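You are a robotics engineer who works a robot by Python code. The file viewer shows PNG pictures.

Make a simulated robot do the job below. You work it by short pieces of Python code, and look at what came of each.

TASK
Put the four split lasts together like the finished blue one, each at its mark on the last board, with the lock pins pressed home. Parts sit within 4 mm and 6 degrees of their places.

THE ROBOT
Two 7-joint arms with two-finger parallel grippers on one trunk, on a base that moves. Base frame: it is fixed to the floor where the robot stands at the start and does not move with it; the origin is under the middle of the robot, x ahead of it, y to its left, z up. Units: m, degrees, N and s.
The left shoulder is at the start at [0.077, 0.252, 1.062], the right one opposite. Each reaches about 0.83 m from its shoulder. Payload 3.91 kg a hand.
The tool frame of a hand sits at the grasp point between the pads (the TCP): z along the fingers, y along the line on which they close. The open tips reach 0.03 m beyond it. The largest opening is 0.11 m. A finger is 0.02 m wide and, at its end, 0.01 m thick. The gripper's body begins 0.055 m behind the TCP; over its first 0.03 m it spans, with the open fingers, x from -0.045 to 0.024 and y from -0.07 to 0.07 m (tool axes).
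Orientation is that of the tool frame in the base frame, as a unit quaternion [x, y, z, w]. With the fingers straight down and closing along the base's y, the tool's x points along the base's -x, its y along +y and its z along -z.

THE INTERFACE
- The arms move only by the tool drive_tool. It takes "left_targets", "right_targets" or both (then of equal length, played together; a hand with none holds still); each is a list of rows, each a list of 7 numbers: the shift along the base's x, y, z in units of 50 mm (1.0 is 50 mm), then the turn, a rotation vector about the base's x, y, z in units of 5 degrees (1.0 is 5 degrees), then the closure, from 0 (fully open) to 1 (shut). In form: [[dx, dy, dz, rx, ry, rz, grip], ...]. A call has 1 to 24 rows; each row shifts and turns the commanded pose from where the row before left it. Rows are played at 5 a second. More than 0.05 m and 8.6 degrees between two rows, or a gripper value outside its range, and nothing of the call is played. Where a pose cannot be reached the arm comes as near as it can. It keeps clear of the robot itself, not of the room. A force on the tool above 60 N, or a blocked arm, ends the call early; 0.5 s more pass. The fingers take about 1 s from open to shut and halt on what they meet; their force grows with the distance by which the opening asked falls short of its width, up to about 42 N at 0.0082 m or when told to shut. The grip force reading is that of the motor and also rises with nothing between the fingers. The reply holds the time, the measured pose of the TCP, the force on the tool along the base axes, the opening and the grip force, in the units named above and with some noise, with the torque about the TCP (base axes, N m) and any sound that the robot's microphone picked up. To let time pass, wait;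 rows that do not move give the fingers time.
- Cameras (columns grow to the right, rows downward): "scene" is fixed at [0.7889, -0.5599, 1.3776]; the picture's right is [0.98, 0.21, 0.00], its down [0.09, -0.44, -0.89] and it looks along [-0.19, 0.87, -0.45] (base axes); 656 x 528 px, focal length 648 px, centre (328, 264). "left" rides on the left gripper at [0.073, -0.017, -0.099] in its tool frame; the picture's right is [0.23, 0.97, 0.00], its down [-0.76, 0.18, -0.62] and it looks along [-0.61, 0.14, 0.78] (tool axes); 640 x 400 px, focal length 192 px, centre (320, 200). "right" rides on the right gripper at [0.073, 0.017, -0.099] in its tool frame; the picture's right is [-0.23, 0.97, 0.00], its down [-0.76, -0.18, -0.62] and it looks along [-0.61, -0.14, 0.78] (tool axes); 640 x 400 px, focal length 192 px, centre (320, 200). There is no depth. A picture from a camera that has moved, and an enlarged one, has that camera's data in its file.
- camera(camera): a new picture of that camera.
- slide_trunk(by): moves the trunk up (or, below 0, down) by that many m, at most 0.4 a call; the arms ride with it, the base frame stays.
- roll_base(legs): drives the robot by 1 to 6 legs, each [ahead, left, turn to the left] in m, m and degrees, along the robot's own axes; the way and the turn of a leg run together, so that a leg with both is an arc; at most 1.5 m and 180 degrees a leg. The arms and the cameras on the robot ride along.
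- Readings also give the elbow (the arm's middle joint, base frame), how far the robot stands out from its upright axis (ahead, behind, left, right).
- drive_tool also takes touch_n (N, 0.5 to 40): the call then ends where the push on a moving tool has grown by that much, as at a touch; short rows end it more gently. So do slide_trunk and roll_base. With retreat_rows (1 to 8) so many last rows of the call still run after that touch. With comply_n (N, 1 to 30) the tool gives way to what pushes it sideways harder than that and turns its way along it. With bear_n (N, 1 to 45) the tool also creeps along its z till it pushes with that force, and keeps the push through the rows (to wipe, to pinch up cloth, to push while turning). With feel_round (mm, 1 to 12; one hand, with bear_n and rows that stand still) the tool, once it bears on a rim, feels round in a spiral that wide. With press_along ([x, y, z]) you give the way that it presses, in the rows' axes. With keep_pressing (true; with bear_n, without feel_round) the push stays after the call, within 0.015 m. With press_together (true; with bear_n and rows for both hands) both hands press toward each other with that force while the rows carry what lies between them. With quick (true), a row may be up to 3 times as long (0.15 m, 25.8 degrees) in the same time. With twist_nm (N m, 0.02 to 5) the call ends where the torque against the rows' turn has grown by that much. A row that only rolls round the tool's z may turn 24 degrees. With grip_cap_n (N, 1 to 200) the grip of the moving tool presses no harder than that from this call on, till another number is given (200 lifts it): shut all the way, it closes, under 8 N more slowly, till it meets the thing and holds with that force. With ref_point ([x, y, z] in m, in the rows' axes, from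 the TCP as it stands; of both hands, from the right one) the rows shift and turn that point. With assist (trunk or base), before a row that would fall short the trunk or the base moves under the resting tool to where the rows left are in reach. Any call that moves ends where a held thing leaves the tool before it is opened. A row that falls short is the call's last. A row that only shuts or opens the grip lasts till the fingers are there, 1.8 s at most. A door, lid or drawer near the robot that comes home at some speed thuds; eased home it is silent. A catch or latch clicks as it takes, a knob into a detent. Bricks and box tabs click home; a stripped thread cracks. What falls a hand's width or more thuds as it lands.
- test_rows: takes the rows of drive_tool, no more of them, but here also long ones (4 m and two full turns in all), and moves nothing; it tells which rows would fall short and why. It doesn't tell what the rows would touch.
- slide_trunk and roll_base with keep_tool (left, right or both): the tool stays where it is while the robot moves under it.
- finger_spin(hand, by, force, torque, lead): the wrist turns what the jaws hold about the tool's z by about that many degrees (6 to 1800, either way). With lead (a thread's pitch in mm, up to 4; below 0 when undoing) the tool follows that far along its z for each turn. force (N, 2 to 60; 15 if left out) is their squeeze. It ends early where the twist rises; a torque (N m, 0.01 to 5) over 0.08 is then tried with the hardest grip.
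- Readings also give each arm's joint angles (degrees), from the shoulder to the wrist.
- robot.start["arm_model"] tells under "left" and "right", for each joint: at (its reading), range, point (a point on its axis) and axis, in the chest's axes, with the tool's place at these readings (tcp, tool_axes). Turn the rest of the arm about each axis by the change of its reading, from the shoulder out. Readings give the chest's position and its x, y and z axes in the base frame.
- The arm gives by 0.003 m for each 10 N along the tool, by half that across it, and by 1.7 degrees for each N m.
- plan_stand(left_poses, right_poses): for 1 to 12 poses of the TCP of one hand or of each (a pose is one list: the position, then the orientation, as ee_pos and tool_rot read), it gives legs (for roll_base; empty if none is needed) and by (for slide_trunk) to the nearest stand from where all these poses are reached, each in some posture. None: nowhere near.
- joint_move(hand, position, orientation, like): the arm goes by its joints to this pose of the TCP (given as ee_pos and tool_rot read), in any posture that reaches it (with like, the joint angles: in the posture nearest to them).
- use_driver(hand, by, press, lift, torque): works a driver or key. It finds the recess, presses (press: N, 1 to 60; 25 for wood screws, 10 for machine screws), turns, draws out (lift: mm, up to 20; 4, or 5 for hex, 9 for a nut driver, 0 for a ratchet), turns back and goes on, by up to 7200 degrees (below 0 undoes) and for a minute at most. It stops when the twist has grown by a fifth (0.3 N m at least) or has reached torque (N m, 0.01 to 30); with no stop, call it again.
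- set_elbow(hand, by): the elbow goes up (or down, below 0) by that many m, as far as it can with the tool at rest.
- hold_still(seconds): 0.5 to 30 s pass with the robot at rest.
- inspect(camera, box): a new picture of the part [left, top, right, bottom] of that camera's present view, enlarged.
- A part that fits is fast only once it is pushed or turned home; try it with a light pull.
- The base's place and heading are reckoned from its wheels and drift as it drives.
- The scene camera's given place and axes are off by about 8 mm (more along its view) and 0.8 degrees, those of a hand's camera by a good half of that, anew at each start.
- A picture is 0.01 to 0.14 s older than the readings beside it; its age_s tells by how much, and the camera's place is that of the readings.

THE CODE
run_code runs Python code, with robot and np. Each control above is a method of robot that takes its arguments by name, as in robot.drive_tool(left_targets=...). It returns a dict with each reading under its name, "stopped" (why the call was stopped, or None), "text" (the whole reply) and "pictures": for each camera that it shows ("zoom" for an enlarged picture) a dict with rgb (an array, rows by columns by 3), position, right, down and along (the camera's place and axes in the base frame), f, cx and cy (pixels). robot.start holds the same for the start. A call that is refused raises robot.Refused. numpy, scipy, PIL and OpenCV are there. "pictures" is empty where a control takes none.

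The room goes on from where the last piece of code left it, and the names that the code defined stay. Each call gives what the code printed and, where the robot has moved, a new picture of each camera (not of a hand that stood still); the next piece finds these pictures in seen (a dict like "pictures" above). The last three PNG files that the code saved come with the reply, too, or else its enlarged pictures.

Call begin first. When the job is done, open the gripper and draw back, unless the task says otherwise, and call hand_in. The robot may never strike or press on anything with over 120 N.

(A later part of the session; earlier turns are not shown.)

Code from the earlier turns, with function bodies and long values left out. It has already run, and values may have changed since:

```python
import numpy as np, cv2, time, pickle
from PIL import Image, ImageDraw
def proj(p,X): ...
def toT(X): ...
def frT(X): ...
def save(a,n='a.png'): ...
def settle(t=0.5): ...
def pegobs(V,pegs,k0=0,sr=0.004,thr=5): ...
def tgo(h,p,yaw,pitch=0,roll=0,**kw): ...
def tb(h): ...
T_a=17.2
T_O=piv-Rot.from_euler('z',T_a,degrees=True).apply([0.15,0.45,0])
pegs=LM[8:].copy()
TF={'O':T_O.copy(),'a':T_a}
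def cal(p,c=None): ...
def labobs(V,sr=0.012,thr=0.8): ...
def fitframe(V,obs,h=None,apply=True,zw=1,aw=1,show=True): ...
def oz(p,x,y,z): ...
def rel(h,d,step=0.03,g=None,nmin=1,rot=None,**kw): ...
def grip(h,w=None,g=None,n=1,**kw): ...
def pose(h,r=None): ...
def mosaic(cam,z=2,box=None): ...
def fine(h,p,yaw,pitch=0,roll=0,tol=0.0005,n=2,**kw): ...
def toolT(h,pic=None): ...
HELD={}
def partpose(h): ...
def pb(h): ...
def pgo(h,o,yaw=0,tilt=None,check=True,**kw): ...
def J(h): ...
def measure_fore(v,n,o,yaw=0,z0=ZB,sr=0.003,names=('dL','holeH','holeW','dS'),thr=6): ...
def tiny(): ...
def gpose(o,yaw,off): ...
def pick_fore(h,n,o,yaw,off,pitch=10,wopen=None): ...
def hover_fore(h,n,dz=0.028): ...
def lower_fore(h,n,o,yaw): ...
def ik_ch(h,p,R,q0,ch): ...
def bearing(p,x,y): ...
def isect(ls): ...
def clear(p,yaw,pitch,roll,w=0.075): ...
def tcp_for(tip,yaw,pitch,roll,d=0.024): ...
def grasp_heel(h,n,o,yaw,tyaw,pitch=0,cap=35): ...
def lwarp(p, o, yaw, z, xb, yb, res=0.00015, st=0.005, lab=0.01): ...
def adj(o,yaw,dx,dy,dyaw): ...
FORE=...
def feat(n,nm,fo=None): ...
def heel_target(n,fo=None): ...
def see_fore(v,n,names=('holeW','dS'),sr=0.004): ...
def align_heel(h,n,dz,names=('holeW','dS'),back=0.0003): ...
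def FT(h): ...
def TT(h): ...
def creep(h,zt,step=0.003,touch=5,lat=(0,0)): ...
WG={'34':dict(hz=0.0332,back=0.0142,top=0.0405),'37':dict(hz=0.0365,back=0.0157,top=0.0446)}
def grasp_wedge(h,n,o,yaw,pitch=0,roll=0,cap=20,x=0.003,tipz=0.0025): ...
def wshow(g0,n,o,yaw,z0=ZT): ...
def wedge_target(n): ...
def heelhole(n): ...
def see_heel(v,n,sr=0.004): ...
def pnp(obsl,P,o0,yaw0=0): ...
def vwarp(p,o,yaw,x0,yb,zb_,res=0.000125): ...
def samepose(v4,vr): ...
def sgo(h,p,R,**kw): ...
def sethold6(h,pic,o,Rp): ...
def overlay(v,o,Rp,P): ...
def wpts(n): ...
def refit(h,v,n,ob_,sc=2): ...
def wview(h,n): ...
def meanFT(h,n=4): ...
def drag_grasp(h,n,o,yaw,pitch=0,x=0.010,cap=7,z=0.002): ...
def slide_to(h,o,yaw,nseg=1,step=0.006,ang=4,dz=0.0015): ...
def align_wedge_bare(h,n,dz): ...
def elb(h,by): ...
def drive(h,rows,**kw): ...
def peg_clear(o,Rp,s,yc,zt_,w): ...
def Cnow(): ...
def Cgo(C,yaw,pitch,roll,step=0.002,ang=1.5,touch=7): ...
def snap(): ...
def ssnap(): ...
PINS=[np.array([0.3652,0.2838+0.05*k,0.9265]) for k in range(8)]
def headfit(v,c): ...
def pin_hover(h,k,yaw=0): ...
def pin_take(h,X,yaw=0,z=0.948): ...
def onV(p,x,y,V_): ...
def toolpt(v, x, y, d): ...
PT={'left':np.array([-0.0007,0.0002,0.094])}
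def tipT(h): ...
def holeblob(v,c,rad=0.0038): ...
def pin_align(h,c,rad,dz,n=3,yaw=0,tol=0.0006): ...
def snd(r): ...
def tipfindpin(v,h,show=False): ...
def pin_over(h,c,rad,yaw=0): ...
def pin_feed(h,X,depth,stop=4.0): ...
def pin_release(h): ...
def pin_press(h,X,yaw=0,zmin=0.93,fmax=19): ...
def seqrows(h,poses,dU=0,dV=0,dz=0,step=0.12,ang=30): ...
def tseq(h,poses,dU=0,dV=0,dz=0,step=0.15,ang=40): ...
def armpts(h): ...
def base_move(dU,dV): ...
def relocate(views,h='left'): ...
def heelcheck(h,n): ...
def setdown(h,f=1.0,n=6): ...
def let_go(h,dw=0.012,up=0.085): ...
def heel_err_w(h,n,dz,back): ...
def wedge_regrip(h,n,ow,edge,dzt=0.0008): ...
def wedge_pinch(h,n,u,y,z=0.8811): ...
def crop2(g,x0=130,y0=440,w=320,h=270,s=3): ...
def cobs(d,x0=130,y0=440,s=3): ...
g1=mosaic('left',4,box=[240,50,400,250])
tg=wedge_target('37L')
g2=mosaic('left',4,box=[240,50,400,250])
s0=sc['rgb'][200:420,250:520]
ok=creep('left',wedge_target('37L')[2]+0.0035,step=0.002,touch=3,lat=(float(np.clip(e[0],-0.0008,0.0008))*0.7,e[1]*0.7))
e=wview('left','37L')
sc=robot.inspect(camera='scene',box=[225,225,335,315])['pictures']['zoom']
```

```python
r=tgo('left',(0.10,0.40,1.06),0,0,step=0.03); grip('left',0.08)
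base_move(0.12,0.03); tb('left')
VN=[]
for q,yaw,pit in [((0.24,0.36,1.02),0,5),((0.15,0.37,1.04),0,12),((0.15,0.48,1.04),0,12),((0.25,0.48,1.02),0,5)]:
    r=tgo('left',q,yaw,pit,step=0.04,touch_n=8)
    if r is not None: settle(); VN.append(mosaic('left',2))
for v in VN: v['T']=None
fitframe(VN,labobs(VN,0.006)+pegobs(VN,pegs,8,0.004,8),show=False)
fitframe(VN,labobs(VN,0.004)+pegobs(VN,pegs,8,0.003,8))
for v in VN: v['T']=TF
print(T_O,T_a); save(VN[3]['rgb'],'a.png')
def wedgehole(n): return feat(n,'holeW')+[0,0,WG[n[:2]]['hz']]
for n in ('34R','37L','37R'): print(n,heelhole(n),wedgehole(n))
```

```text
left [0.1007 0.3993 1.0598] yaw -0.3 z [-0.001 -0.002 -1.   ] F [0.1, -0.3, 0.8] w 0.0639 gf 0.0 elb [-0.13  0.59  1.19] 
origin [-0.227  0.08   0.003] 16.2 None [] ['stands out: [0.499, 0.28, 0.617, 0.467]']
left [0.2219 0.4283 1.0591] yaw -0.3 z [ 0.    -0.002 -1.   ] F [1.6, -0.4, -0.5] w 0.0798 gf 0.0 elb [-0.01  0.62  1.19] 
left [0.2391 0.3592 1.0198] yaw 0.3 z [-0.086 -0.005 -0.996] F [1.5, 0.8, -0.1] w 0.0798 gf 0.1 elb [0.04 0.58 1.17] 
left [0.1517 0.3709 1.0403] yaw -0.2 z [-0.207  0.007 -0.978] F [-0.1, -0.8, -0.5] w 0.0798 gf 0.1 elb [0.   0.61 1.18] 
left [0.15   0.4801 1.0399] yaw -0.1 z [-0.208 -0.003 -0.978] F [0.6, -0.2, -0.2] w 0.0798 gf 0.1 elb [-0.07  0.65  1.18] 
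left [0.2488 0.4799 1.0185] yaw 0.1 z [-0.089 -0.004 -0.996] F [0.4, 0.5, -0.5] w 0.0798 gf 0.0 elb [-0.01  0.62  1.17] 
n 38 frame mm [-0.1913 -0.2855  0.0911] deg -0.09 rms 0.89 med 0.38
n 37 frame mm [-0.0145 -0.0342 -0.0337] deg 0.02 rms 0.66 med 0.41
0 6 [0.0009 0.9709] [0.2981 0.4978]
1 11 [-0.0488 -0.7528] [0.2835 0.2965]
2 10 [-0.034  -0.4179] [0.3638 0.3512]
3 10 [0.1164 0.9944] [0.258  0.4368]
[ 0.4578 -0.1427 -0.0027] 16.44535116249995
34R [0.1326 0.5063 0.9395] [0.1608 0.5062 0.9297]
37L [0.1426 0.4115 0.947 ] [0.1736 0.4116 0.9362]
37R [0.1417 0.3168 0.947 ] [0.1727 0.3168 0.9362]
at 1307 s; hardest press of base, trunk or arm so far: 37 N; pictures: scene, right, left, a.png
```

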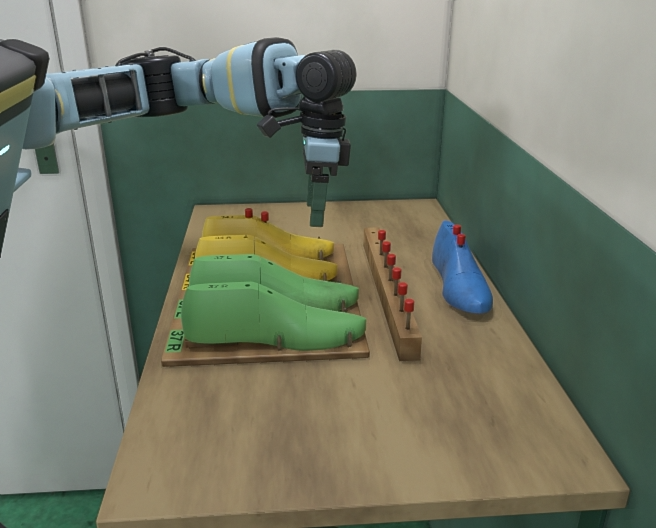

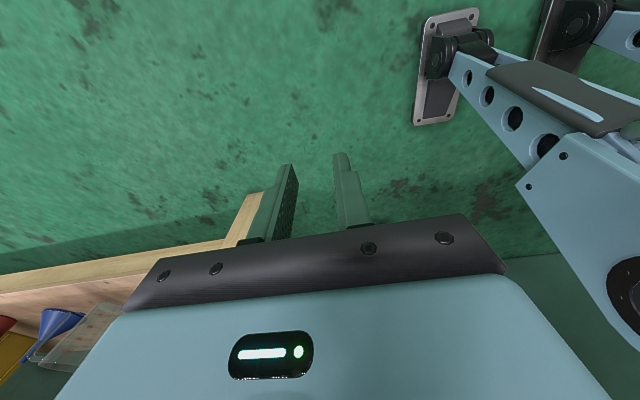

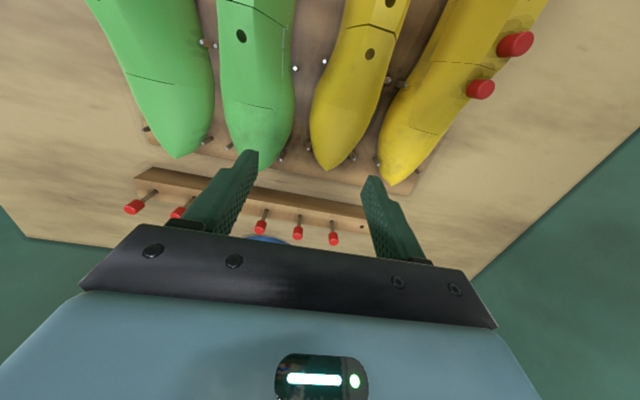

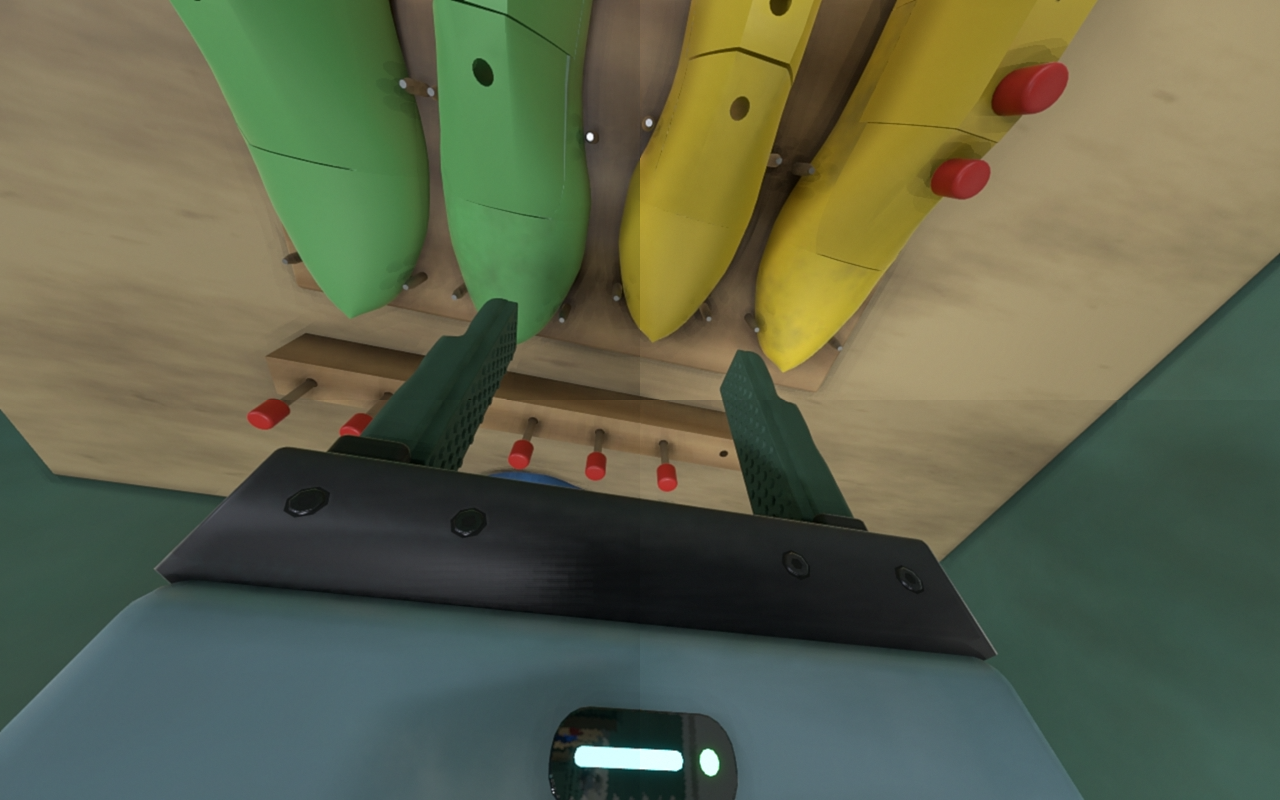

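```python
def redblobs2(p):
    a=cv2.GaussianBlur(p['rgb'],(0,0),0.7).astype(int); m=((a[...,0]>35)&(a[...,0]>1.75*a[...,1])&(a[...,0]>1.75*a[...,2])).astype('u1')
    n,l,st,ce=cv2.connectedComponentsWithStats(m); return [(ce[i]+0.5,st[i]) for i in range(1,n) if st[i,4]>100]
def headfit(v,c):
    q=proj(cal(v),frT(c))[0]; bl=redblobs2(v); b=min(bl,key=lambda b:np.linalg.norm(b[0]-q)); return oz(v,*b[0],c[2]),b
def tipfindpin(v,h):
    p,R=toolT(h,v); q=proj(cal(v),frT(p+R.apply([0,0,0.094])))[0]
    a=cv2.GaussianBlur(v['rgb'].astype('f'),(0,0),0.7); ch=a/a.sum(-1,keepdims=True)
    x,y=int(q[0]),int(q[1]); yb=y+35
    bg=np.median(np.r_[ch[y-12:y+8,x-24:x-18].reshape(-1,3),ch[y-12:y+8,x+18:x+24].reshape(-1,3)],0)
    fg=np.median(ch[yb-8:yb+8,x-10:x+4].reshape(-1,3),0)
    t=((ch-bg)@(fg-bg))/((fg-bg)@(fg-bg)); m_=(t>0.3).astype('u1'); m_[:y-20]=0; m_[yb+5:]=0; m_[:,:x-25]=0; m_[:,x+25:]=0
    m_=cv2.morphologyEx(m_,cv2.MORPH_OPEN,np.ones((4,4),'u1'))
    n,l=cv2.connectedComponents(m_); k=l[yb,x-3]
    if k==0: print('tip not found'); return None,None
    ys,xs=np.nonzero(l==k); y0=ys.min(); sel=(ys>=y0+2)&(ys<y0+10); xc=xs[sel].mean()+0.5
    pt=toolpt(v,xc,y0+6.5,0.094); print('   tip px',round(xc,1),y0,'tool',(pt*1000).round(1)); return pt,(xc,y0)
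def pin_fetch(h,k,c):
    z=toT(pose(h)[0])[2]
    if z<1.02: rel(h,[0,0,1.02-z],step=0.02)
    res=pin_hover(h,k)
    if res is None: return None
    X,v=res
    if np.linalg.norm(X[:2]-PINS[k][:2])>0.005: print('odd head'); return None
    if not pin_take(h,X+[0.0005,0,0]): return None
    z0=toT(pose(h)[0])[2]; rel(h,[0,0,1.09-z0],step=0.03)
    p=c+[0,0,0.094]
    r=tgo(h,[p[0],p[1],1.09],0,0,step=0.04)
    if r is None or r['stopped']: return None
    fine(h,p+[0,0,0.024],0,0,step=0.01); settle()
    v=mosaic(h,5,box=[256,90,384,170]); pt,uv=tipfindpin(v,h)
    im=cv2.resize(v['rgb'][200:320,235:355],None,fx=4,fy=4,interpolation=cv2.INTER_CUBIC); im=np.clip(im*1.4,0,255).astype('u1')
    if pt is not None:
        PT[h]=pt; cv2.drawMarker(im,(int((uv[0]-235)*4),int((uv[1]-200)*4)),(255,0,0),cv2.MARKER_CROSS,12)
    save(im,'c.png'); return v
cc=wedgehole('34R'); v=pin_fetch('left',5,cc)
```

```text
left [0.3647 0.5339 0.991 ] yaw 0.1 z [-0.006 -0.    -1.   ] F [-1.0, 0.2, 0.1] w 0.0358 gf 0.1 elb [0.06 0.57 1.16] 
left [0.3659 0.5346 0.9762] yaw 0.3 z [ 0.006  0.002 -1.   ] F [-0.6, 0.2, 0.1] w 0.0358 gf 0.0 elb [0.06 0.57 1.16] 
head [0.3638 0.534  0.9265] [-1.4  0.2  0. ] [ 612  303   33   44 1230]
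left [0.3645 0.5352 0.9481] yaw -0.4 z [-0.004 -0.007 -1.   ] F [-0.9, 0.1, 0.3] w 0.0358 gf 0.1 elb [0.06 0.57 1.15] 
left [0.3641 0.535  0.9487] yaw -0.4 z [-0.003 -0.007 -1.   ] F [0.0, -0.6, 0.0] w 0.013 gf 20.6 elb [0.06 0.57 1.15] 
left [0.3639 0.5338 0.9959] yaw -0.4 z [-0.003 -0.008 -1.   ] F [0.0, 0.9, -0.7] w 0.013 gf 20.4 elb [0.06 0.57 1.16] 
left [0.1608 0.5048 1.09  ] yaw 0.1 z [ 0.002  0.004 -1.   ] F [0.0, -0.3, -1.5] w 0.013 gf 20.8 elb [-0.1   0.65  1.2 ] 
left [0.1604 0.5063 1.0478] yaw 0.2 z [ 0.    -0.003 -1.   ] F [0.4, -0.2, -0.7] w 0.013 gf 20.3 elb [-0.11  0.66  1.19] 
   tip px 289.4 266 tool [-0.8 -1.2 94. ]
at 1325 s; hardest press of base, trunk or arm so far: 37 N; pictures: scene, left, c.png
```

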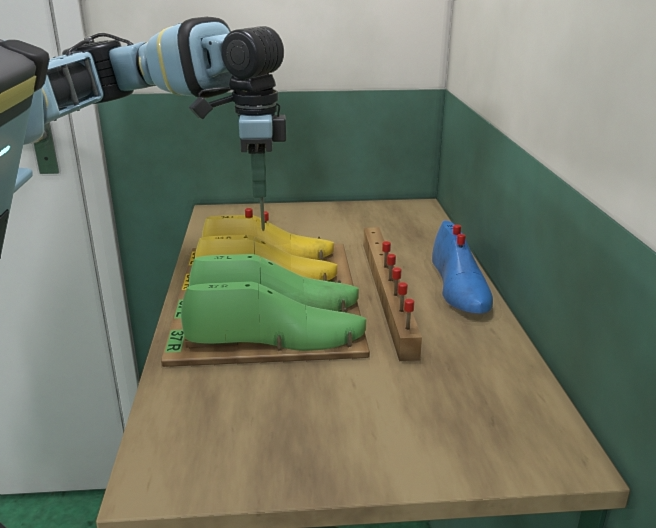

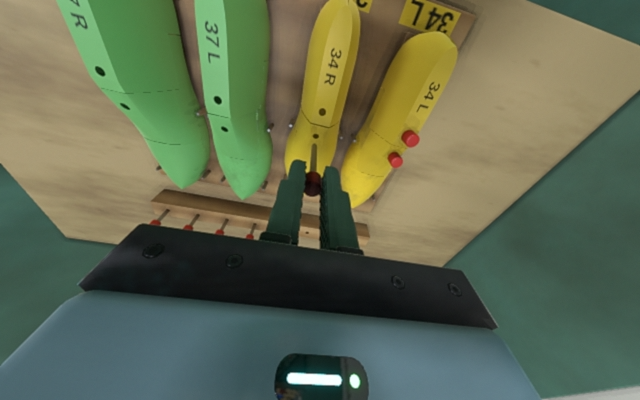

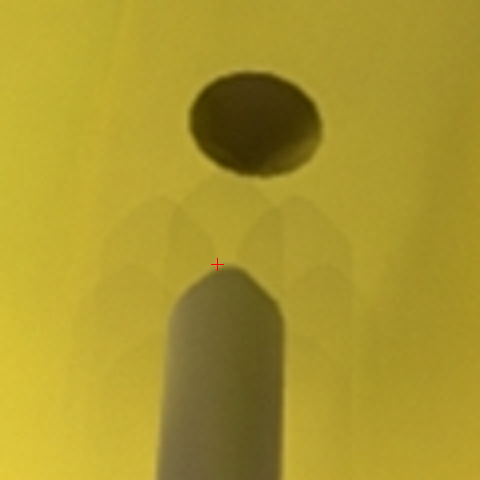

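```python
PT['left']=toolpt(v,292,272.5,0.094); print(PT['left'])
X,v=pin_align('left',cc,0.0035,0.022)
if X is not None:
    d=pin_feed('left',X,0.030); print(d)
    if d>0.02:
        Image.open('a.png').save('b.png'); c=pin_release('left')
```

```text
[-0.0006 -0.0007  0.094 ]
   blob [298.8 231. ] [ 32  26 663]
  hole [0.1611 0.5063 0.9297] err [ 0.1  1.  -2.1]
   blob [294.8 232.7] [ 32  26 670]
  hole [0.1605 0.5056 0.9297] err [-0.2  0.1  0.4]
   [0.1 0.8 3.2] F [ 0.1  0.3 -0.4] T [ 0.01 -0.02  0.02]
   [ 0.5 -0.9 -2.1] F [ 1.2 -0.4 -0.9] T [ 0.01  0.01 -0.02]
   [  0.3  -1.2 -10.5] F [-0.1 -0.2  0.6] T [0.02 0.06 0.01]
   [  1.1  -0.6 -15.2] F [-0.7 -0.1  0.2] T [-0.01  0.01  0.03]
   [  0.8  -1.  -21.9] F [-1.2  0.4  3.4] T [0.   0.08 0.04]
   [  1.   -0.8 -27.5] F [-0.5  0.8  4.7] T [ 0.05  0.05 -0.02]
0.02754011216711094
at 1338 s; hardest press of base, trunk or arm so far: 37 N; pictures: scene, left, b.png, a.png
```

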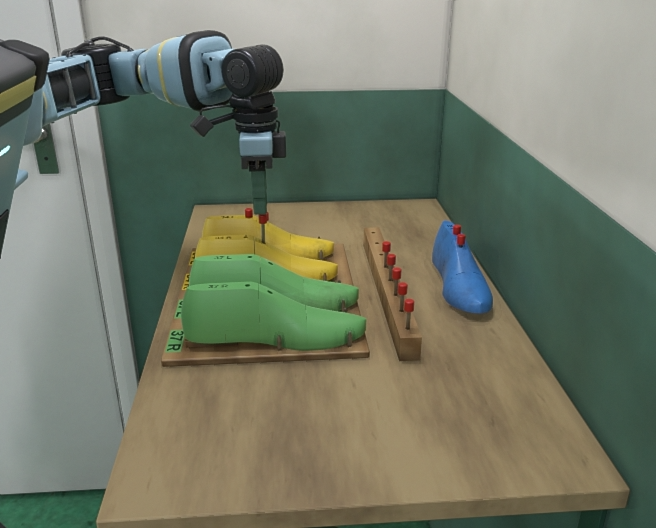

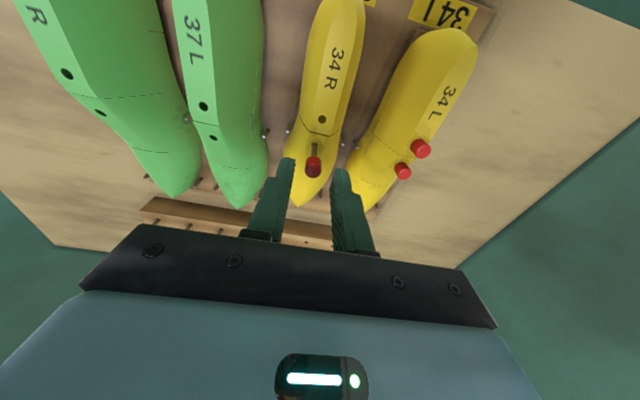

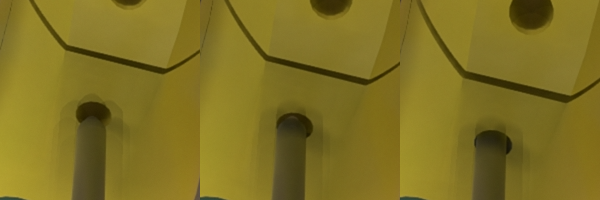

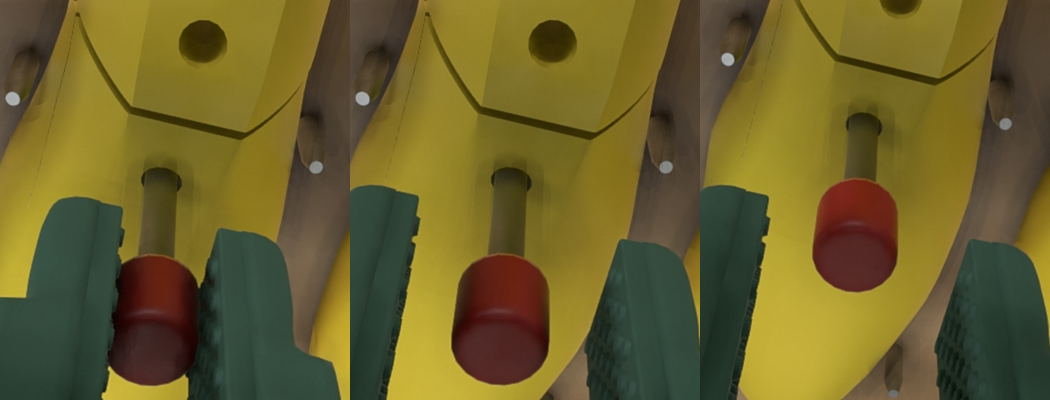

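```python
res=pin_press('left',X,zmin=0.944); print(res)
if res[0]:
    cc=heelhole('34R'); v=pin_fetch('left',4,cc)
```

```text
left [0.1604 0.5058 1.0216] yaw 0.0 z [-0.001 -0.004 -1.   ] F [-0.2, -0.1, -0.7] w 0.0 gf 32.5 elb [-0.11  0.66  1.18] 
  tips z 0.9845 [-0.1  0.5] F [ 0.  -0.2 -0.5] []
  tips z 0.9816 [0.  0.6] F [-0.3 -0.3  4.5] []
  tips z 0.9789 [0.1 0.4] F [-1.3 -0.3 10.5] []
  tips z 0.9730 [-0.5  0.5] F [-0.5 -0.3  7.4] []
  tips z 0.9678 [-0.6  1. ] F [-1.1  0.   8.9] []
  tips z 0.9634 [-0.7  0.5] F [-0.1  0.5  7.9] []
  tips z 0.9585 [-0.6  0.1] F [-0.4 -0.7  7. ] []
  tips z 0.9534 [-0.4 -0.4] F [-1.6  0.3  7.8] []
  > ['heard: snap']
  tips z 0.9488 [-0.9  0.6] F [-1.8  0.2  8.2] ['heard: snap']
  tips z 0.9485 [-0.9  0.3] F [-1.4  1.2 12.5] ['heard: snap']
  tips z 0.9486 [-0.9  0.4] F [-1.7  1.9 18.6] ['heard: snap']
  tips z 0.9488 [-1.   1.3] F [-2.8  1.2 21. ] ['heard: snap']
(['heard: snap'], np.float64(0.9488059912555922))
left [0.3653 0.484  0.991 ] yaw -0.5 z [-0.007  0.004 -1.   ] F [-0.1, -0.1, -1.3] w 0.0359 gf 0.0 elb [0.07 0.56 1.16] 
left [0.3657 0.4847 0.9754] yaw 0.1 z [ 0.004 -0.006 -1.   ] F [-0.7, 0.5, -0.2] w 0.0359 gf 0.0 elb [0.07 0.56 1.15] 
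head [0.364  0.4845 0.9265] [-1.2  0.7  0. ] [ 612  304   33   45 1235]
left [0.3643 0.4837 0.9475] yaw -0.2 z [ 0.004  0.    -1.   ] F [0.0, 0.4, 0.2] w 0.0359 gf 0.1 elb [0.06 0.56 1.14] 
left [0.3646 0.4841 0.9474] yaw -0.2 z [ 0.004  0.    -1.   ] F [0.4, 0.4, 0.7] w 0.0129 gf 17.3 elb [0.06 0.56 1.14] 
left [0.365  0.4844 0.9945] yaw -0.1 z [ 0.005 -0.    -1.   ] F [-1.1, 0.6, -0.2] w 0.0129 gf 16.6 elb [0.06 0.56 1.16] 
left [0.134  0.5059 1.0887] yaw 0.3 z [-0.002  0.001 -1.   ] F [0.4, 0.9, -0.3] w 0.0129 gf 16.6 elb [-0.12  0.66  1.2 ] 
left [0.1321 0.507  1.0573] yaw -0.1 z [-0.002  0.002 -1.   ] F [0.7, 0.3, 0.2] w 0.0129 gf 16.5 elb [-0.13  0.66  1.19] 
   tip px 289.0 266 tool [-0.8 -1.3 94. ]
at 1379 s; hardest press of base, trunk or arm so far: 37 N; pictures: scene, left, b.png, c.png
```

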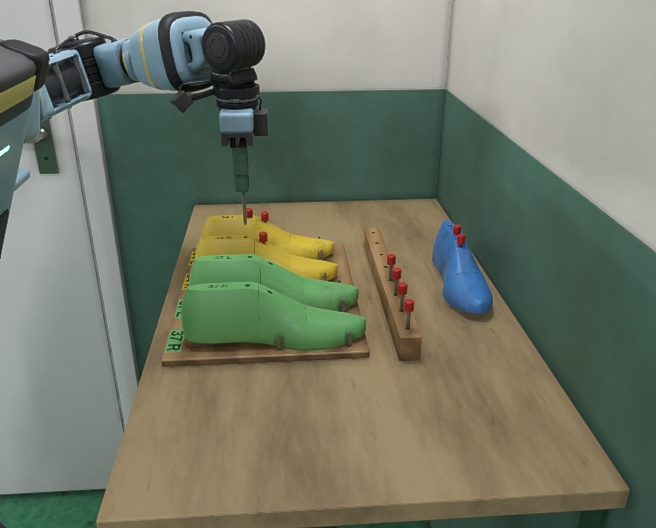

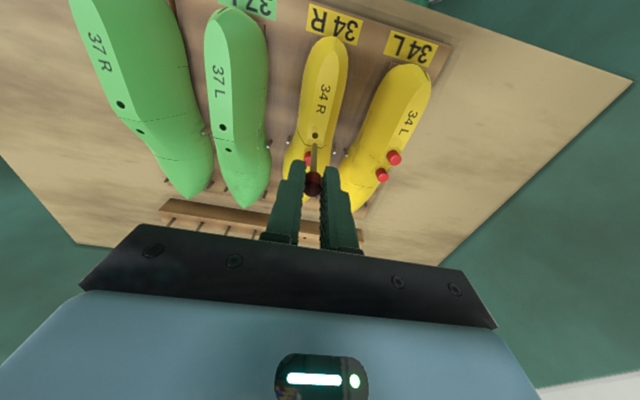

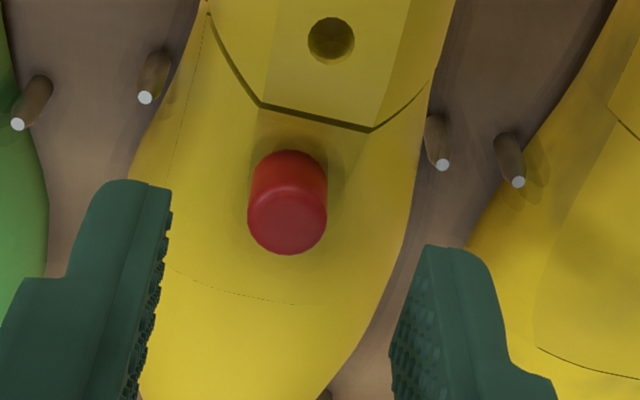

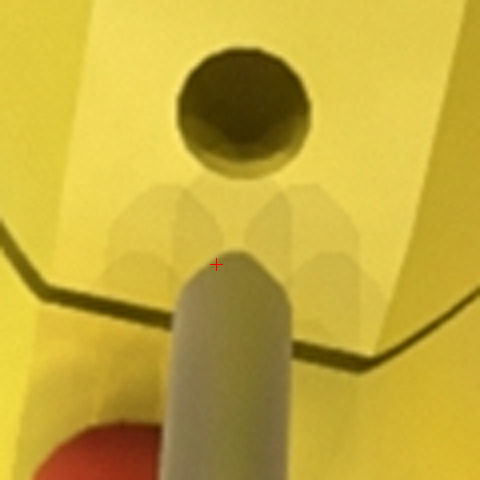

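```python
def pin_finish(h,cc,tip,depth,zmin):
    global X
    PT[h]=toolpt(v,tip[0],tip[1]+6.5,0.094); print(PT[h])
    X,v_=pin_align(h,cc,0.0038,0.022)
    if X is None: return None
    d=pin_feed(h,X,depth); print('depth',d)
    if d<0.02: return None
    c=pin_release(h); p=toT(pose(h)[0])
    hz=cc[2]-d+0.0807-0.008; Xh,b=headfit(c,np.r_[X[:2],hz]); print('head off',((Xh-X)[:2]*1000).round(1),b[1][2:])
    return d
d=pin_finish('left',cc,(293.8,263),0.034,0.95)
```

```text
[ 0.0001 -0.0005  0.094 ]
   blob [295.8 227. ] [ 32  29 772]
  hole [0.1314 0.5066 0.9395] err [-0.   0.  -1.9]
   [ 0.3 -0.8  3.8] F [ 0.1  0.7 -0.2] T [-0.02 -0.02  0.01]
   [ 0.7 -0.4 -2. ] F [0.3 0.4 0.1] T [-0.04  0.    0.  ]
   [  0.2  -0.8 -10.5] F [-0.1  0.  -1.1] T [0.02 0.02 0.  ]
   [  0.8  -0.2 -16. ] F [ 0.6  0.5 -0.1] T [0.01 0.01 0.  ]
   [  0.6  -0.2 -22. ] F [ 0.7 -0.1 -0.1] T [ 0.    0.   -0.01]
STOPPED stopped in row 3 (left hand): the force on the tool changed by as much as w
   [  0.8  -0.3 -27.2] F [-0.3  0.9 -3.1] T [-0.    0.03 -0.02]
depth 0.02715024554893175
head off [ 1.2 -1.1] [  96  112 8672]
at 1392 s; hardest press of base, trunk or arm so far: 37 N; pictures: scene, left, a.png
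```

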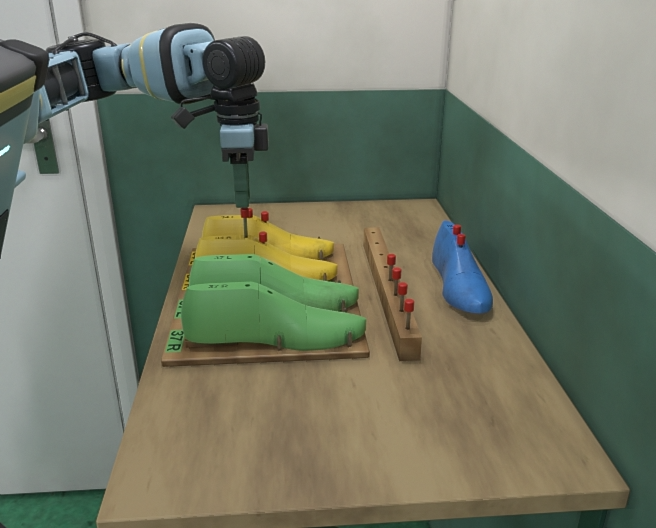

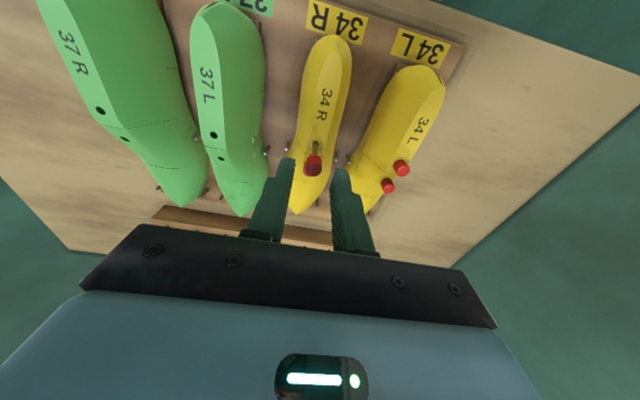

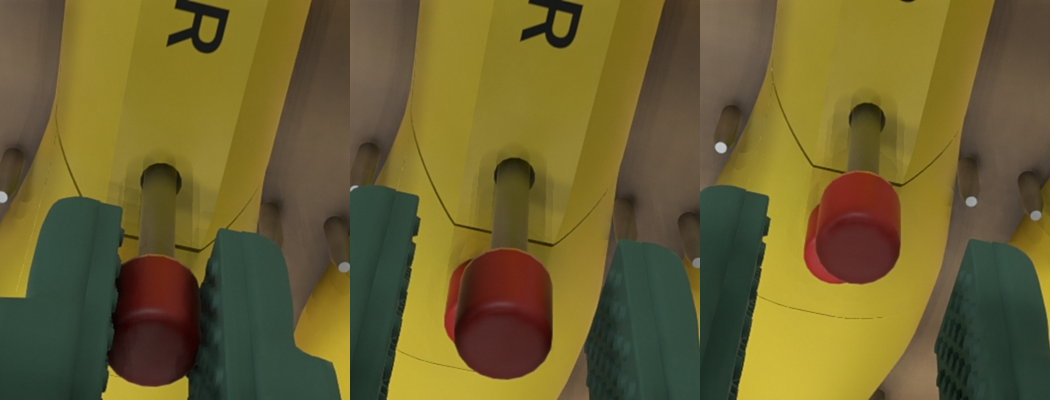

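```python
res=pin_press('left',X+[0.0005,0,0],zmin=0.951); print(res)
if res[0]:
    cc=wedgehole('37L'); v=pin_fetch('left',3,cc)
```

```text
left [0.1321 0.506  1.0335] yaw -0.2 z [ 0.004  0.003 -1.   ] F [-0.9, -0.1, -0.8] w 0.0007 gf 0.0 elb [-0.13  0.66  1.19] 
  tips z 0.9964 [0.  0.1] F [-0.1 -0.2  0.6] []
  tips z 0.9914 [-0.7 -1. ] F [ 0.1 -1.1  1.9] []
  tips z 0.9875 [-0.5 -0.4] F [0.4 0.4 2.7] []
  tips z 0.9861 [-0.7 -0.6] F [0.  0.  9.7] []
  tips z 0.9804 [-0.8 -0.4] F [-0.5 -0.2  7.9] []
  tips z 0.9753 [ 0.1 -0.7] F [-1.1 -0.1  8.3] []
  tips z 0.9701 [-0.6 -0.5] F [-0.2 -0.   8.1] []
  tips z 0.9648 [-1.1 -0.8] F [0.3 0.7 8.7] []
  tips z 0.9602 [-0.4  0.2] F [-1.   0.2  7.7] []
  > ['heard: snap']
  tips z 0.9557 [-0.6 -0.3] F [-0.6  0.5  8.7] ['heard: snap']
  tips z 0.9558 [-0.3 -0.2] F [-2.5  0.8 12.2] ['heard: snap']
  tips z 0.9558 [-0.6  0.4] F [-2.7  0.5 16.8] ['heard: snap']
  tips z 0.9564 [-0.2  0.3] F [-4.   2.1 21. ] ['heard: snap']
(['heard: snap'], np.float64(0.9563595558271526))
left [0.3647 0.4339 0.9908] yaw -0.0 z [-0.007  0.003 -1.   ] F [-0.3, 0.1, 0.7] w 0.0357 gf 0.1 elb [0.08 0.54 1.15] 
left [0.365  0.4337 0.9748] yaw -0.1 z [-0.005  0.003 -1.   ] F [-1.2, 0.3, -0.5] w 0.0357 gf 0.2 elb [0.08 0.54 1.15] 
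head [0.3641 0.4338 0.9265] [-1.1 -0.   0. ] [ 612  309   33   45 1213]
left [0.3637 0.4338 0.9482] yaw -0.1 z [ 0.002 -0.007 -1.   ] F [0.9, 0.3, -0.6] w 0.0357 gf 0.0 elb [0.08 0.54 1.13] 
left [0.3636 0.4344 0.9481] yaw -0.1 z [ 0.002 -0.007 -1.   ] F [0.0, -0.2, 0.0] w 0.0127 gf 16.7 elb [0.08 0.54 1.14] 
left [0.3639 0.4337 0.9969] yaw -0.1 z [ 0.002 -0.007 -1.   ] F [0.4, 0.2, -0.6] w 0.0127 gf 17.3 elb [0.08 0.55 1.16] 
left [0.1739 0.412  1.0908] yaw -0.0 z [-0.    -0.001 -1.   ] F [-0.7, 0.0, -0.6] w 0.0127 gf 17.4 elb [-0.03  0.63  1.19] 
left [0.1736 0.4117 1.054 ] yaw -0.1 z [-0.002 -0.    -1.   ] F [-0.1, -0.3, -0.7] w 0.0127 gf 16.8 elb [-0.03  0.63  1.18] 
   tip px 296.2 268 tool [-0.8  0.2 94. ]
at 1436 s; hardest press of base, trunk or arm so far: 37 N; pictures: scene, left, b.png, c.png
```

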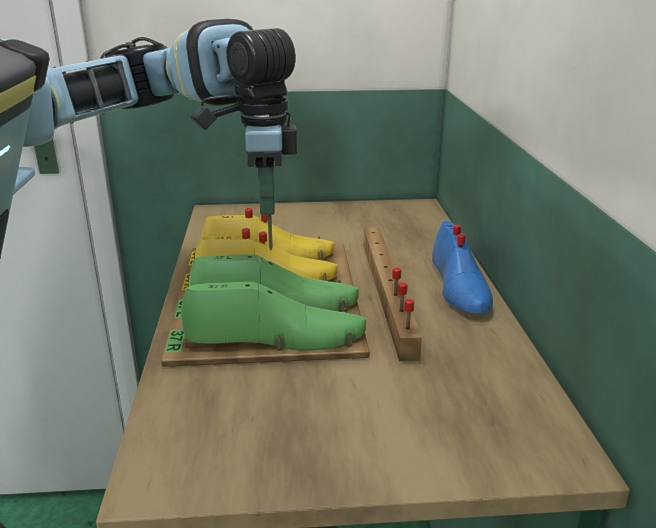

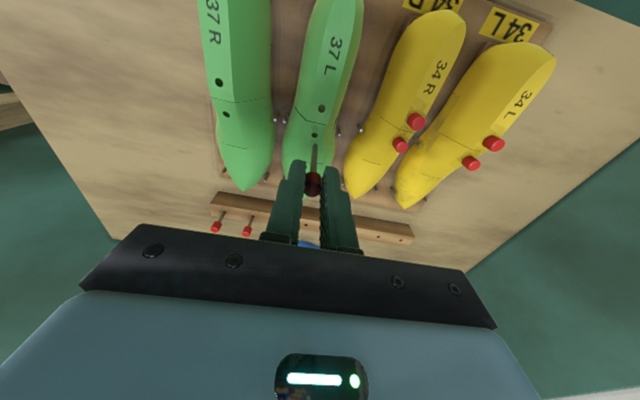

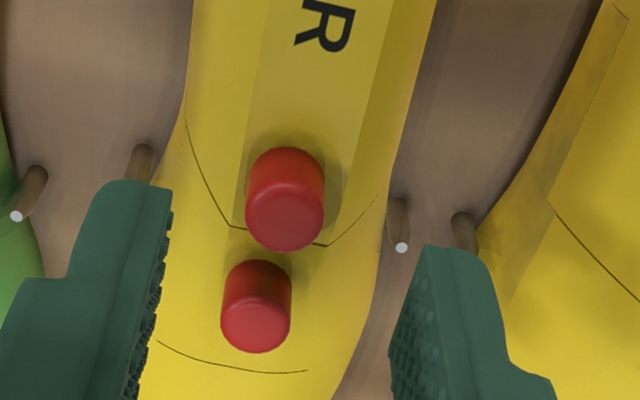

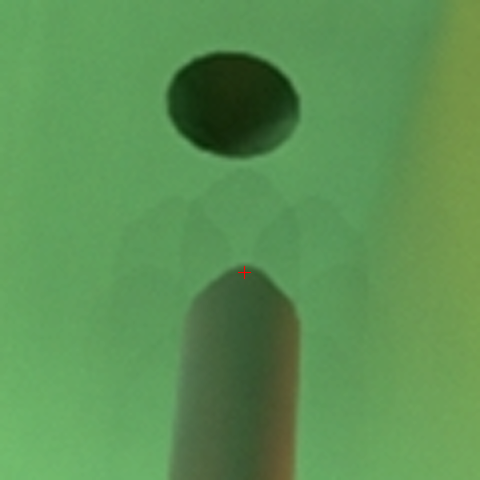

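```python
d=pin_finish('left',cc,(296.3,266.3),0.034,0.95)
```

```text
[-0.0005  0.0002  0.094 ]
   blob [293.  225.9] [ 32  26 666]
  hole [0.1735 0.4105 0.9362] err [-0.4 -1.3 -2.5]
   blob [298.9 234.1] [ 32  26 673]
  hole [0.1744 0.4116 0.9362] err [0.1 0.3 0.1]
   [-1.2 -0.6  2.4] F [ 0.2  0.2 -0.4] T [-0.04  0.    0.02]
   [-1.1 -0.4 -3.1] F [-0.5  0.1 -0.9] T [ 0.02 -0.01 -0.05]
   [-1.6 -0.9 -9.1] F [-0.3  0.4  0.1] T [ 0.01 -0.    0.  ]
   [ -1.4  -0.8 -15.7] F [-0.6 -0.6 -1.2] T [-0.    0.02  0.01]
   [ -1.2  -0.5 -21.2] F [-0.7  0.   2.8] T [0.02 0.   0.02]
   [ -1.2  -0.7 -27.7] F [-0.1  0.7  4.1] T [0.08 0.02 0.04]
depth 0.027656479947501755
head off [-1.7 -1.9] [  82  111 7588]
at 1450 s; hardest press of base, trunk or arm so far: 37 N; pictures: scene, left, a.png
```

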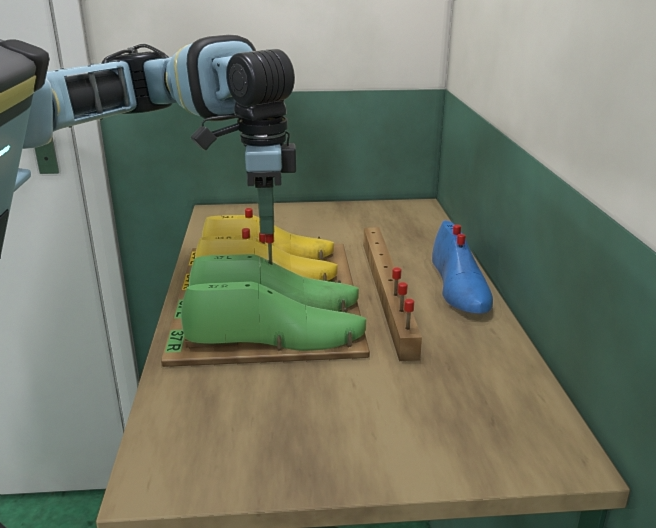

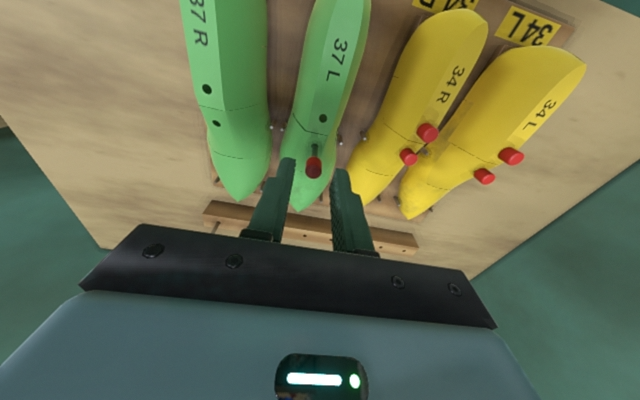

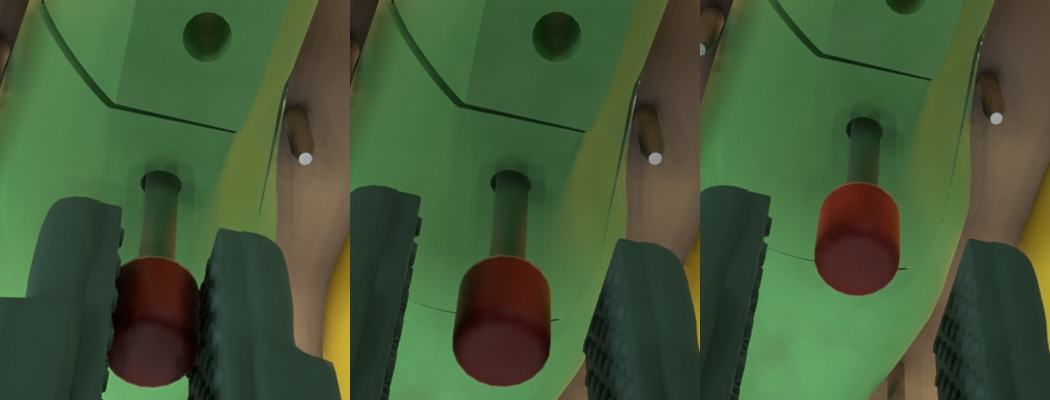

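```python
res=pin_press('left',X+[-0.001,-0.0008,0],zmin=0.950); print(res)
if res[0]:
    cc=heelhole('37L'); v=pin_fetch('left',2,cc)
```

```text
left [0.1741 0.4114 1.0277] yaw -0.2 z [ 0.001 -0.004 -1.   ] F [0.7, -0.2, 0.1] w 0.0 gf 0.0 elb [-0.04  0.64  1.17] 
  tips z 0.9899 [ 0.5 -0.3] F [-0.2 -0.3  0.1] []
  tips z 0.9873 [ 0.6 -0.1] F [-0.6  0.2  5.3] []
  tips z 0.9841 [0.4 0. ] F [0.1 0.7 7.5] []
  tips z 0.9788 [0.4 0.8] F [-0.3  0.5  8.4] []
  tips z 0.9741 [0.2 0.5] F [-0.1  1.2  8.3] []
  tips z 0.9691 [0.4 0.6] F [-0.2  0.6  8.3] []
  tips z 0.9642 [0.1 0.5] F [-0.7 -0.5  8.3] []
  tips z 0.9590 [0.9 0.9] F [-0.1  0.2  7.5] []
  > ['heard: snap']
  tips z 0.9551 [1.1 1.4] F [-0.9  1.9 10.5] ['heard: snap']
  tips z 0.9547 [0.3 0.4] F [ 0.8  2.1 15.7] ['heard: snap']
  tips z 0.9547 [0.2 0.3] F [-0.2  1.6 18.3] ['heard: snap']
  tips z 0.9548 [0.8 0.9] F [-1.   1.9 22.9] ['heard: snap']
(['heard: snap'], np.float64(0.954810585042353))
left [0.3661 0.3852 0.9901] yaw 0.3 z [ 0.001  0.002 -1.   ] F [1.2, 0.2, 0.0] w 0.036 gf 0.0 elb [0.09 0.53 1.15] 
left [0.3662 0.3839 0.9749] yaw 0.2 z [-0.003  0.003 -1.   ] F [-0.9, -0.2, 0.3] w 0.036 gf 0.0 elb [0.09 0.53 1.15] 
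head [0.3641 0.3836 0.9265] [-1.1 -0.2  0. ] [ 612  307   33   45 1211]
left [0.3648 0.382  0.9482] yaw 0.2 z [-0.004  0.002 -1.   ] F [-0.4, -0.2, -0.3] w 0.036 gf 0.0 elb [0.09 0.52 1.14] 
left [0.3646 0.3822 0.9483] yaw 0.2 z [-0.004  0.002 -1.   ] F [-0.3, 0.8, -0.8] w 0.0127 gf 20.8 elb [0.09 0.52 1.14] 
left [0.3643 0.3831 0.9954] yaw 0.2 z [-0.004  0.001 -1.   ] F [0.3, 0.0, -0.3] w 0.0127 gf 20.5 elb [0.09 0.53 1.16] 
left [0.1442 0.4107 1.0898] yaw -0.2 z [ 0.005  0.003 -1.   ] F [-0.2, -0.1, -0.7] w 0.0127 gf 20.2 elb [-0.04  0.64  1.2 ] 
left [0.1435 0.4109 1.0652] yaw 0.3 z [ 0.002 -0.003 -1.   ] F [0.4, 0.1, -0.9] w 0.0127 gf 20.8 elb [-0.05  0.64  1.19] 
   tip px 296.4 266 tool [-0.4  0.2 94. ]
at 1492 s; hardest press of base, trunk or arm so far: 37 N; pictures: scene, left, b.png, c.png
```

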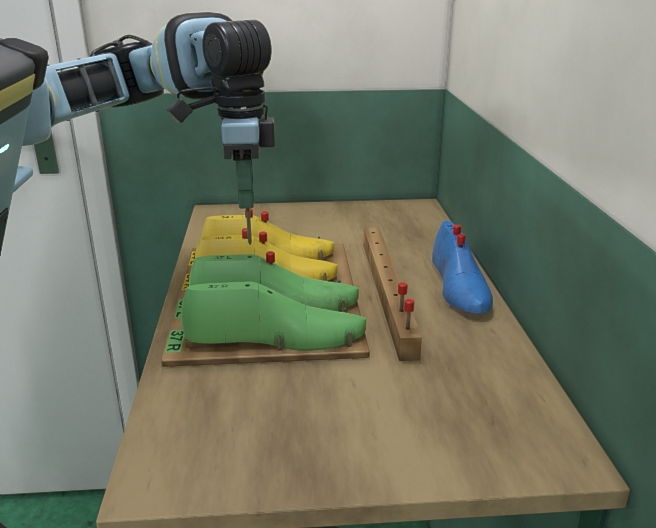

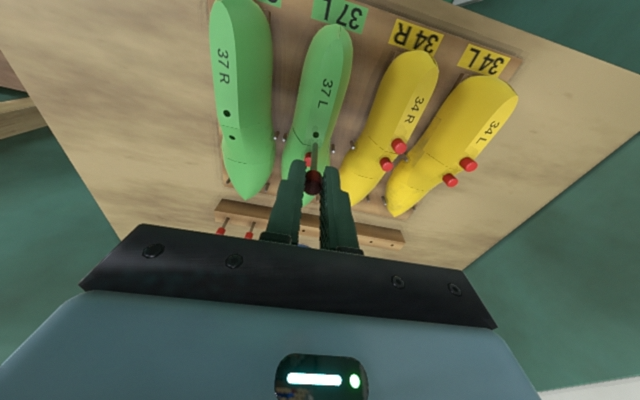

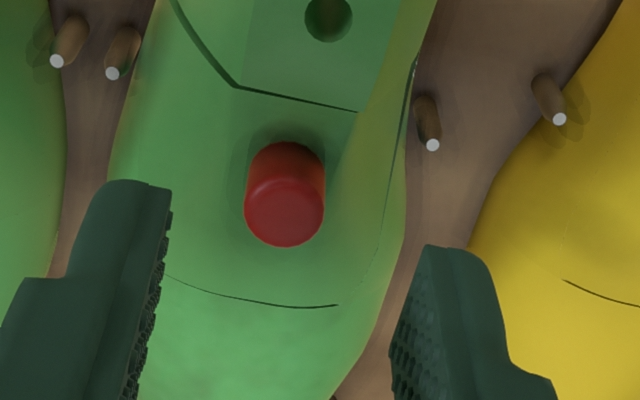

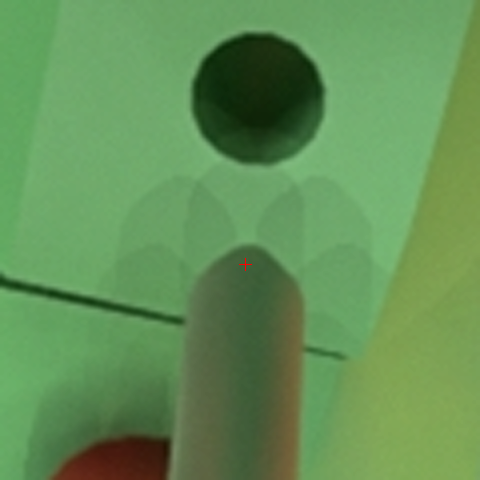

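```python
d=pin_finish('left',cc,(297.3,261),0.034,0.95)
```

```text
[0.0006 0.0001 0.094 ]
   blob [299.3 224.4] [ 33  33 840]
  hole [0.1433 0.4109 0.947 ] err [ 0.1 -0.  -2.3]
   [-1.8  0.4  4.3] F [ 0.1 -0.   0.3] T [ 0.    0.   -0.02]
   [-1.1 -0.3 -2.1] F [ 1.2 -0.6  0. ] T [-0.03 -0.02 -0.01]
   [-1.  -0.8 -9.6] F [ 0.1 -0.4 -0.5] T [-0.02 -0.    0.  ]
   [ -1.3   0.3 -17.4] F [-1.4 -0.3 -0.2] T [-0.02  0.01 -0.02]
   [ -1.    0.6 -20.3] F [ 0.7 -0.2 -0.3] T [0.02 0.02 0.01]
STOPPED stopped in row 4 (left hand): the force on the tool changed by as much as w
   [ -1.1   1.  -25.5] F [-0.6 -0.6 -2.7] T [-0.02 -0.01 -0.02]
depth 0.02554578637891325
head off [-0.4 -0.7] [ 100  119 8973]
at 1505 s; hardest press of base, trunk or arm so far: 37 N; pictures: scene, left, a.png
```

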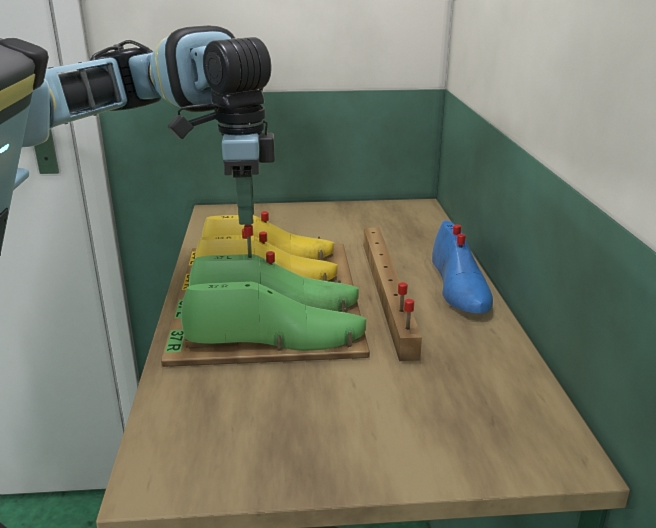

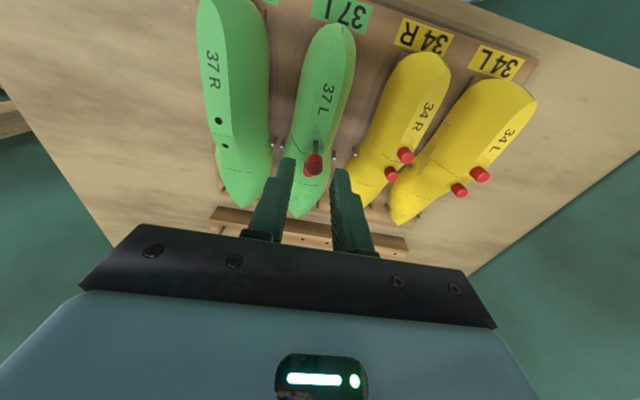

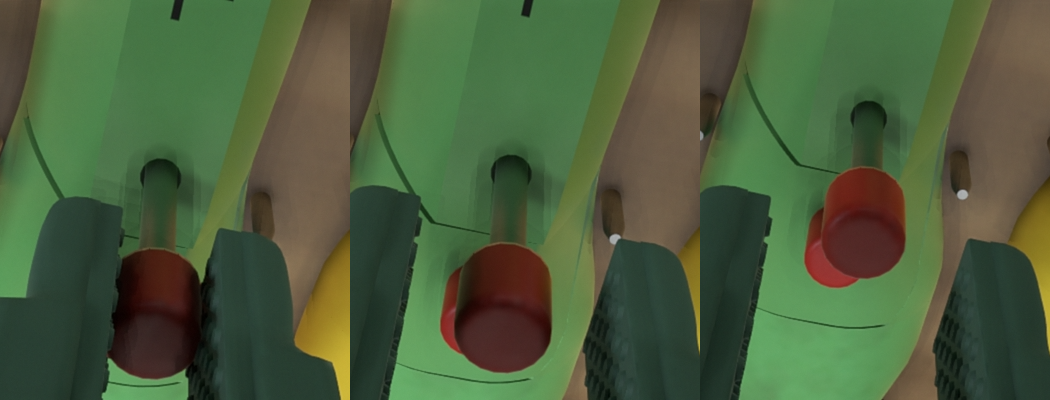

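```python
res=pin_press('left',X+[-0.0005,0,0],zmin=0.958); print(res)
if res[0]:
    cc=wedgehole('37R'); v=pin_fetch('left',1,cc)
```

```text
left [0.1432 0.4104 1.0438] yaw -0.1 z [ 0.     0.002 -1.   ] F [0.2, -0.4, -0.6] w 0.0 gf 0.1 elb [-0.06  0.64  1.18] 
  tips z 1.0060 [ 0.6 -0.3] F [-0.1  0.   0.4] []
  tips z 1.0006 [ 0.5 -0.3] F [-0.5 -0.3  0.6] []
  tips z 0.9963 [ 0.4 -0.8] F [-1.   0.6  2.5] []
  tips z 0.9940 [-0.2 -1.1] F [-0.1 -0.3  8.7] []
  tips z 0.9903 [ 0.2 -0.9] F [0.5 0.4 7.6] []
  tips z 0.9845 [-0.   0.5] F [-0.3 -0.2  6.9] []
  tips z 0.9793 [-0.1 -0.4] F [ 1.1 -0.   8.1] []
  tips z 0.9736 [-0.1 -0.7] F [ 0.  -0.3  9.2] []
  tips z 0.9696 [-0.  -0.4] F [-0.1  0.2  7.5] []
  > ['heard: snap']
  tips z 0.9644 [1.  0.2] F [-0.  -0.8  8.1] ['heard: snap']
  tips z 0.9642 [ 1.2 -0.7] F [ 0.4 -0.5  9.2] ['heard: snap']
  tips z 0.9640 [ 1.  -1.3] F [ 0.2  0.4 13.5] ['heard: snap']
  tips z 0.9637 [ 0.3 -1.1] F [-1.4  2.4 19.8] ['heard: snap']
(['heard: snap'], np.float64(0.9637161756744106))
left [0.3654 0.3339 0.99  ] yaw -0.1 z [-0.004  0.002 -1.   ] F [-0.5, 0.2, 0.2] w 0.0363 gf 0.1 elb [0.11 0.5  1.15] 
left [0.3654 0.334  0.9745] yaw -0.1 z [-0.     0.002 -1.   ] F [0.6, -0.3, -0.2] w 0.0363 gf 0.1 elb [0.11 0.5  1.14] 
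head [0.3648 0.3335 0.9265] [-0.4 -0.3  0. ] [ 610  309   33   44 1201]
left [0.3645 0.3327 0.9466] yaw 0.0 z [ 0.007 -0.    -1.   ] F [-0.5, 0.6, -0.5] w 0.0363 gf 0.0 elb [0.1  0.5  1.13] 
left [0.3637 0.3329 0.9476] yaw -0.0 z [ 0.008  0.    -1.   ] F [-0.1, -0.3, -0.7] w 0.0127 gf 20.7 elb [0.1  0.5  1.13] 
left [0.3647 0.3332 0.9956] yaw -0.0 z [ 0.007 -0.    -1.   ] F [-0.7, -0.3, -0.3] w 0.0127 gf 21.0 elb [0.11 0.5  1.15] 
left [0.173  0.3178 1.0894] yaw 0.0 z [-0.001 -0.005 -1.   ] F [0.9, -0.5, 0.0] w 0.0126 gf 20.7 elb [0.04 0.58 1.2 ] 
left [0.1726 0.3168 1.0537] yaw 0.0 z [ 0.     0.004 -1.   ] F [0.2, -0.4, -0.2] w 0.0126 gf 20.9 elb [0.04 0.59 1.18] 
   tip px 291.2 264 tool [-0.3 -0.9 94. ]
at 1548 s; hardest press of base, trunk or arm so far: 37 N; pictures: scene, left, b.png, c.png
```

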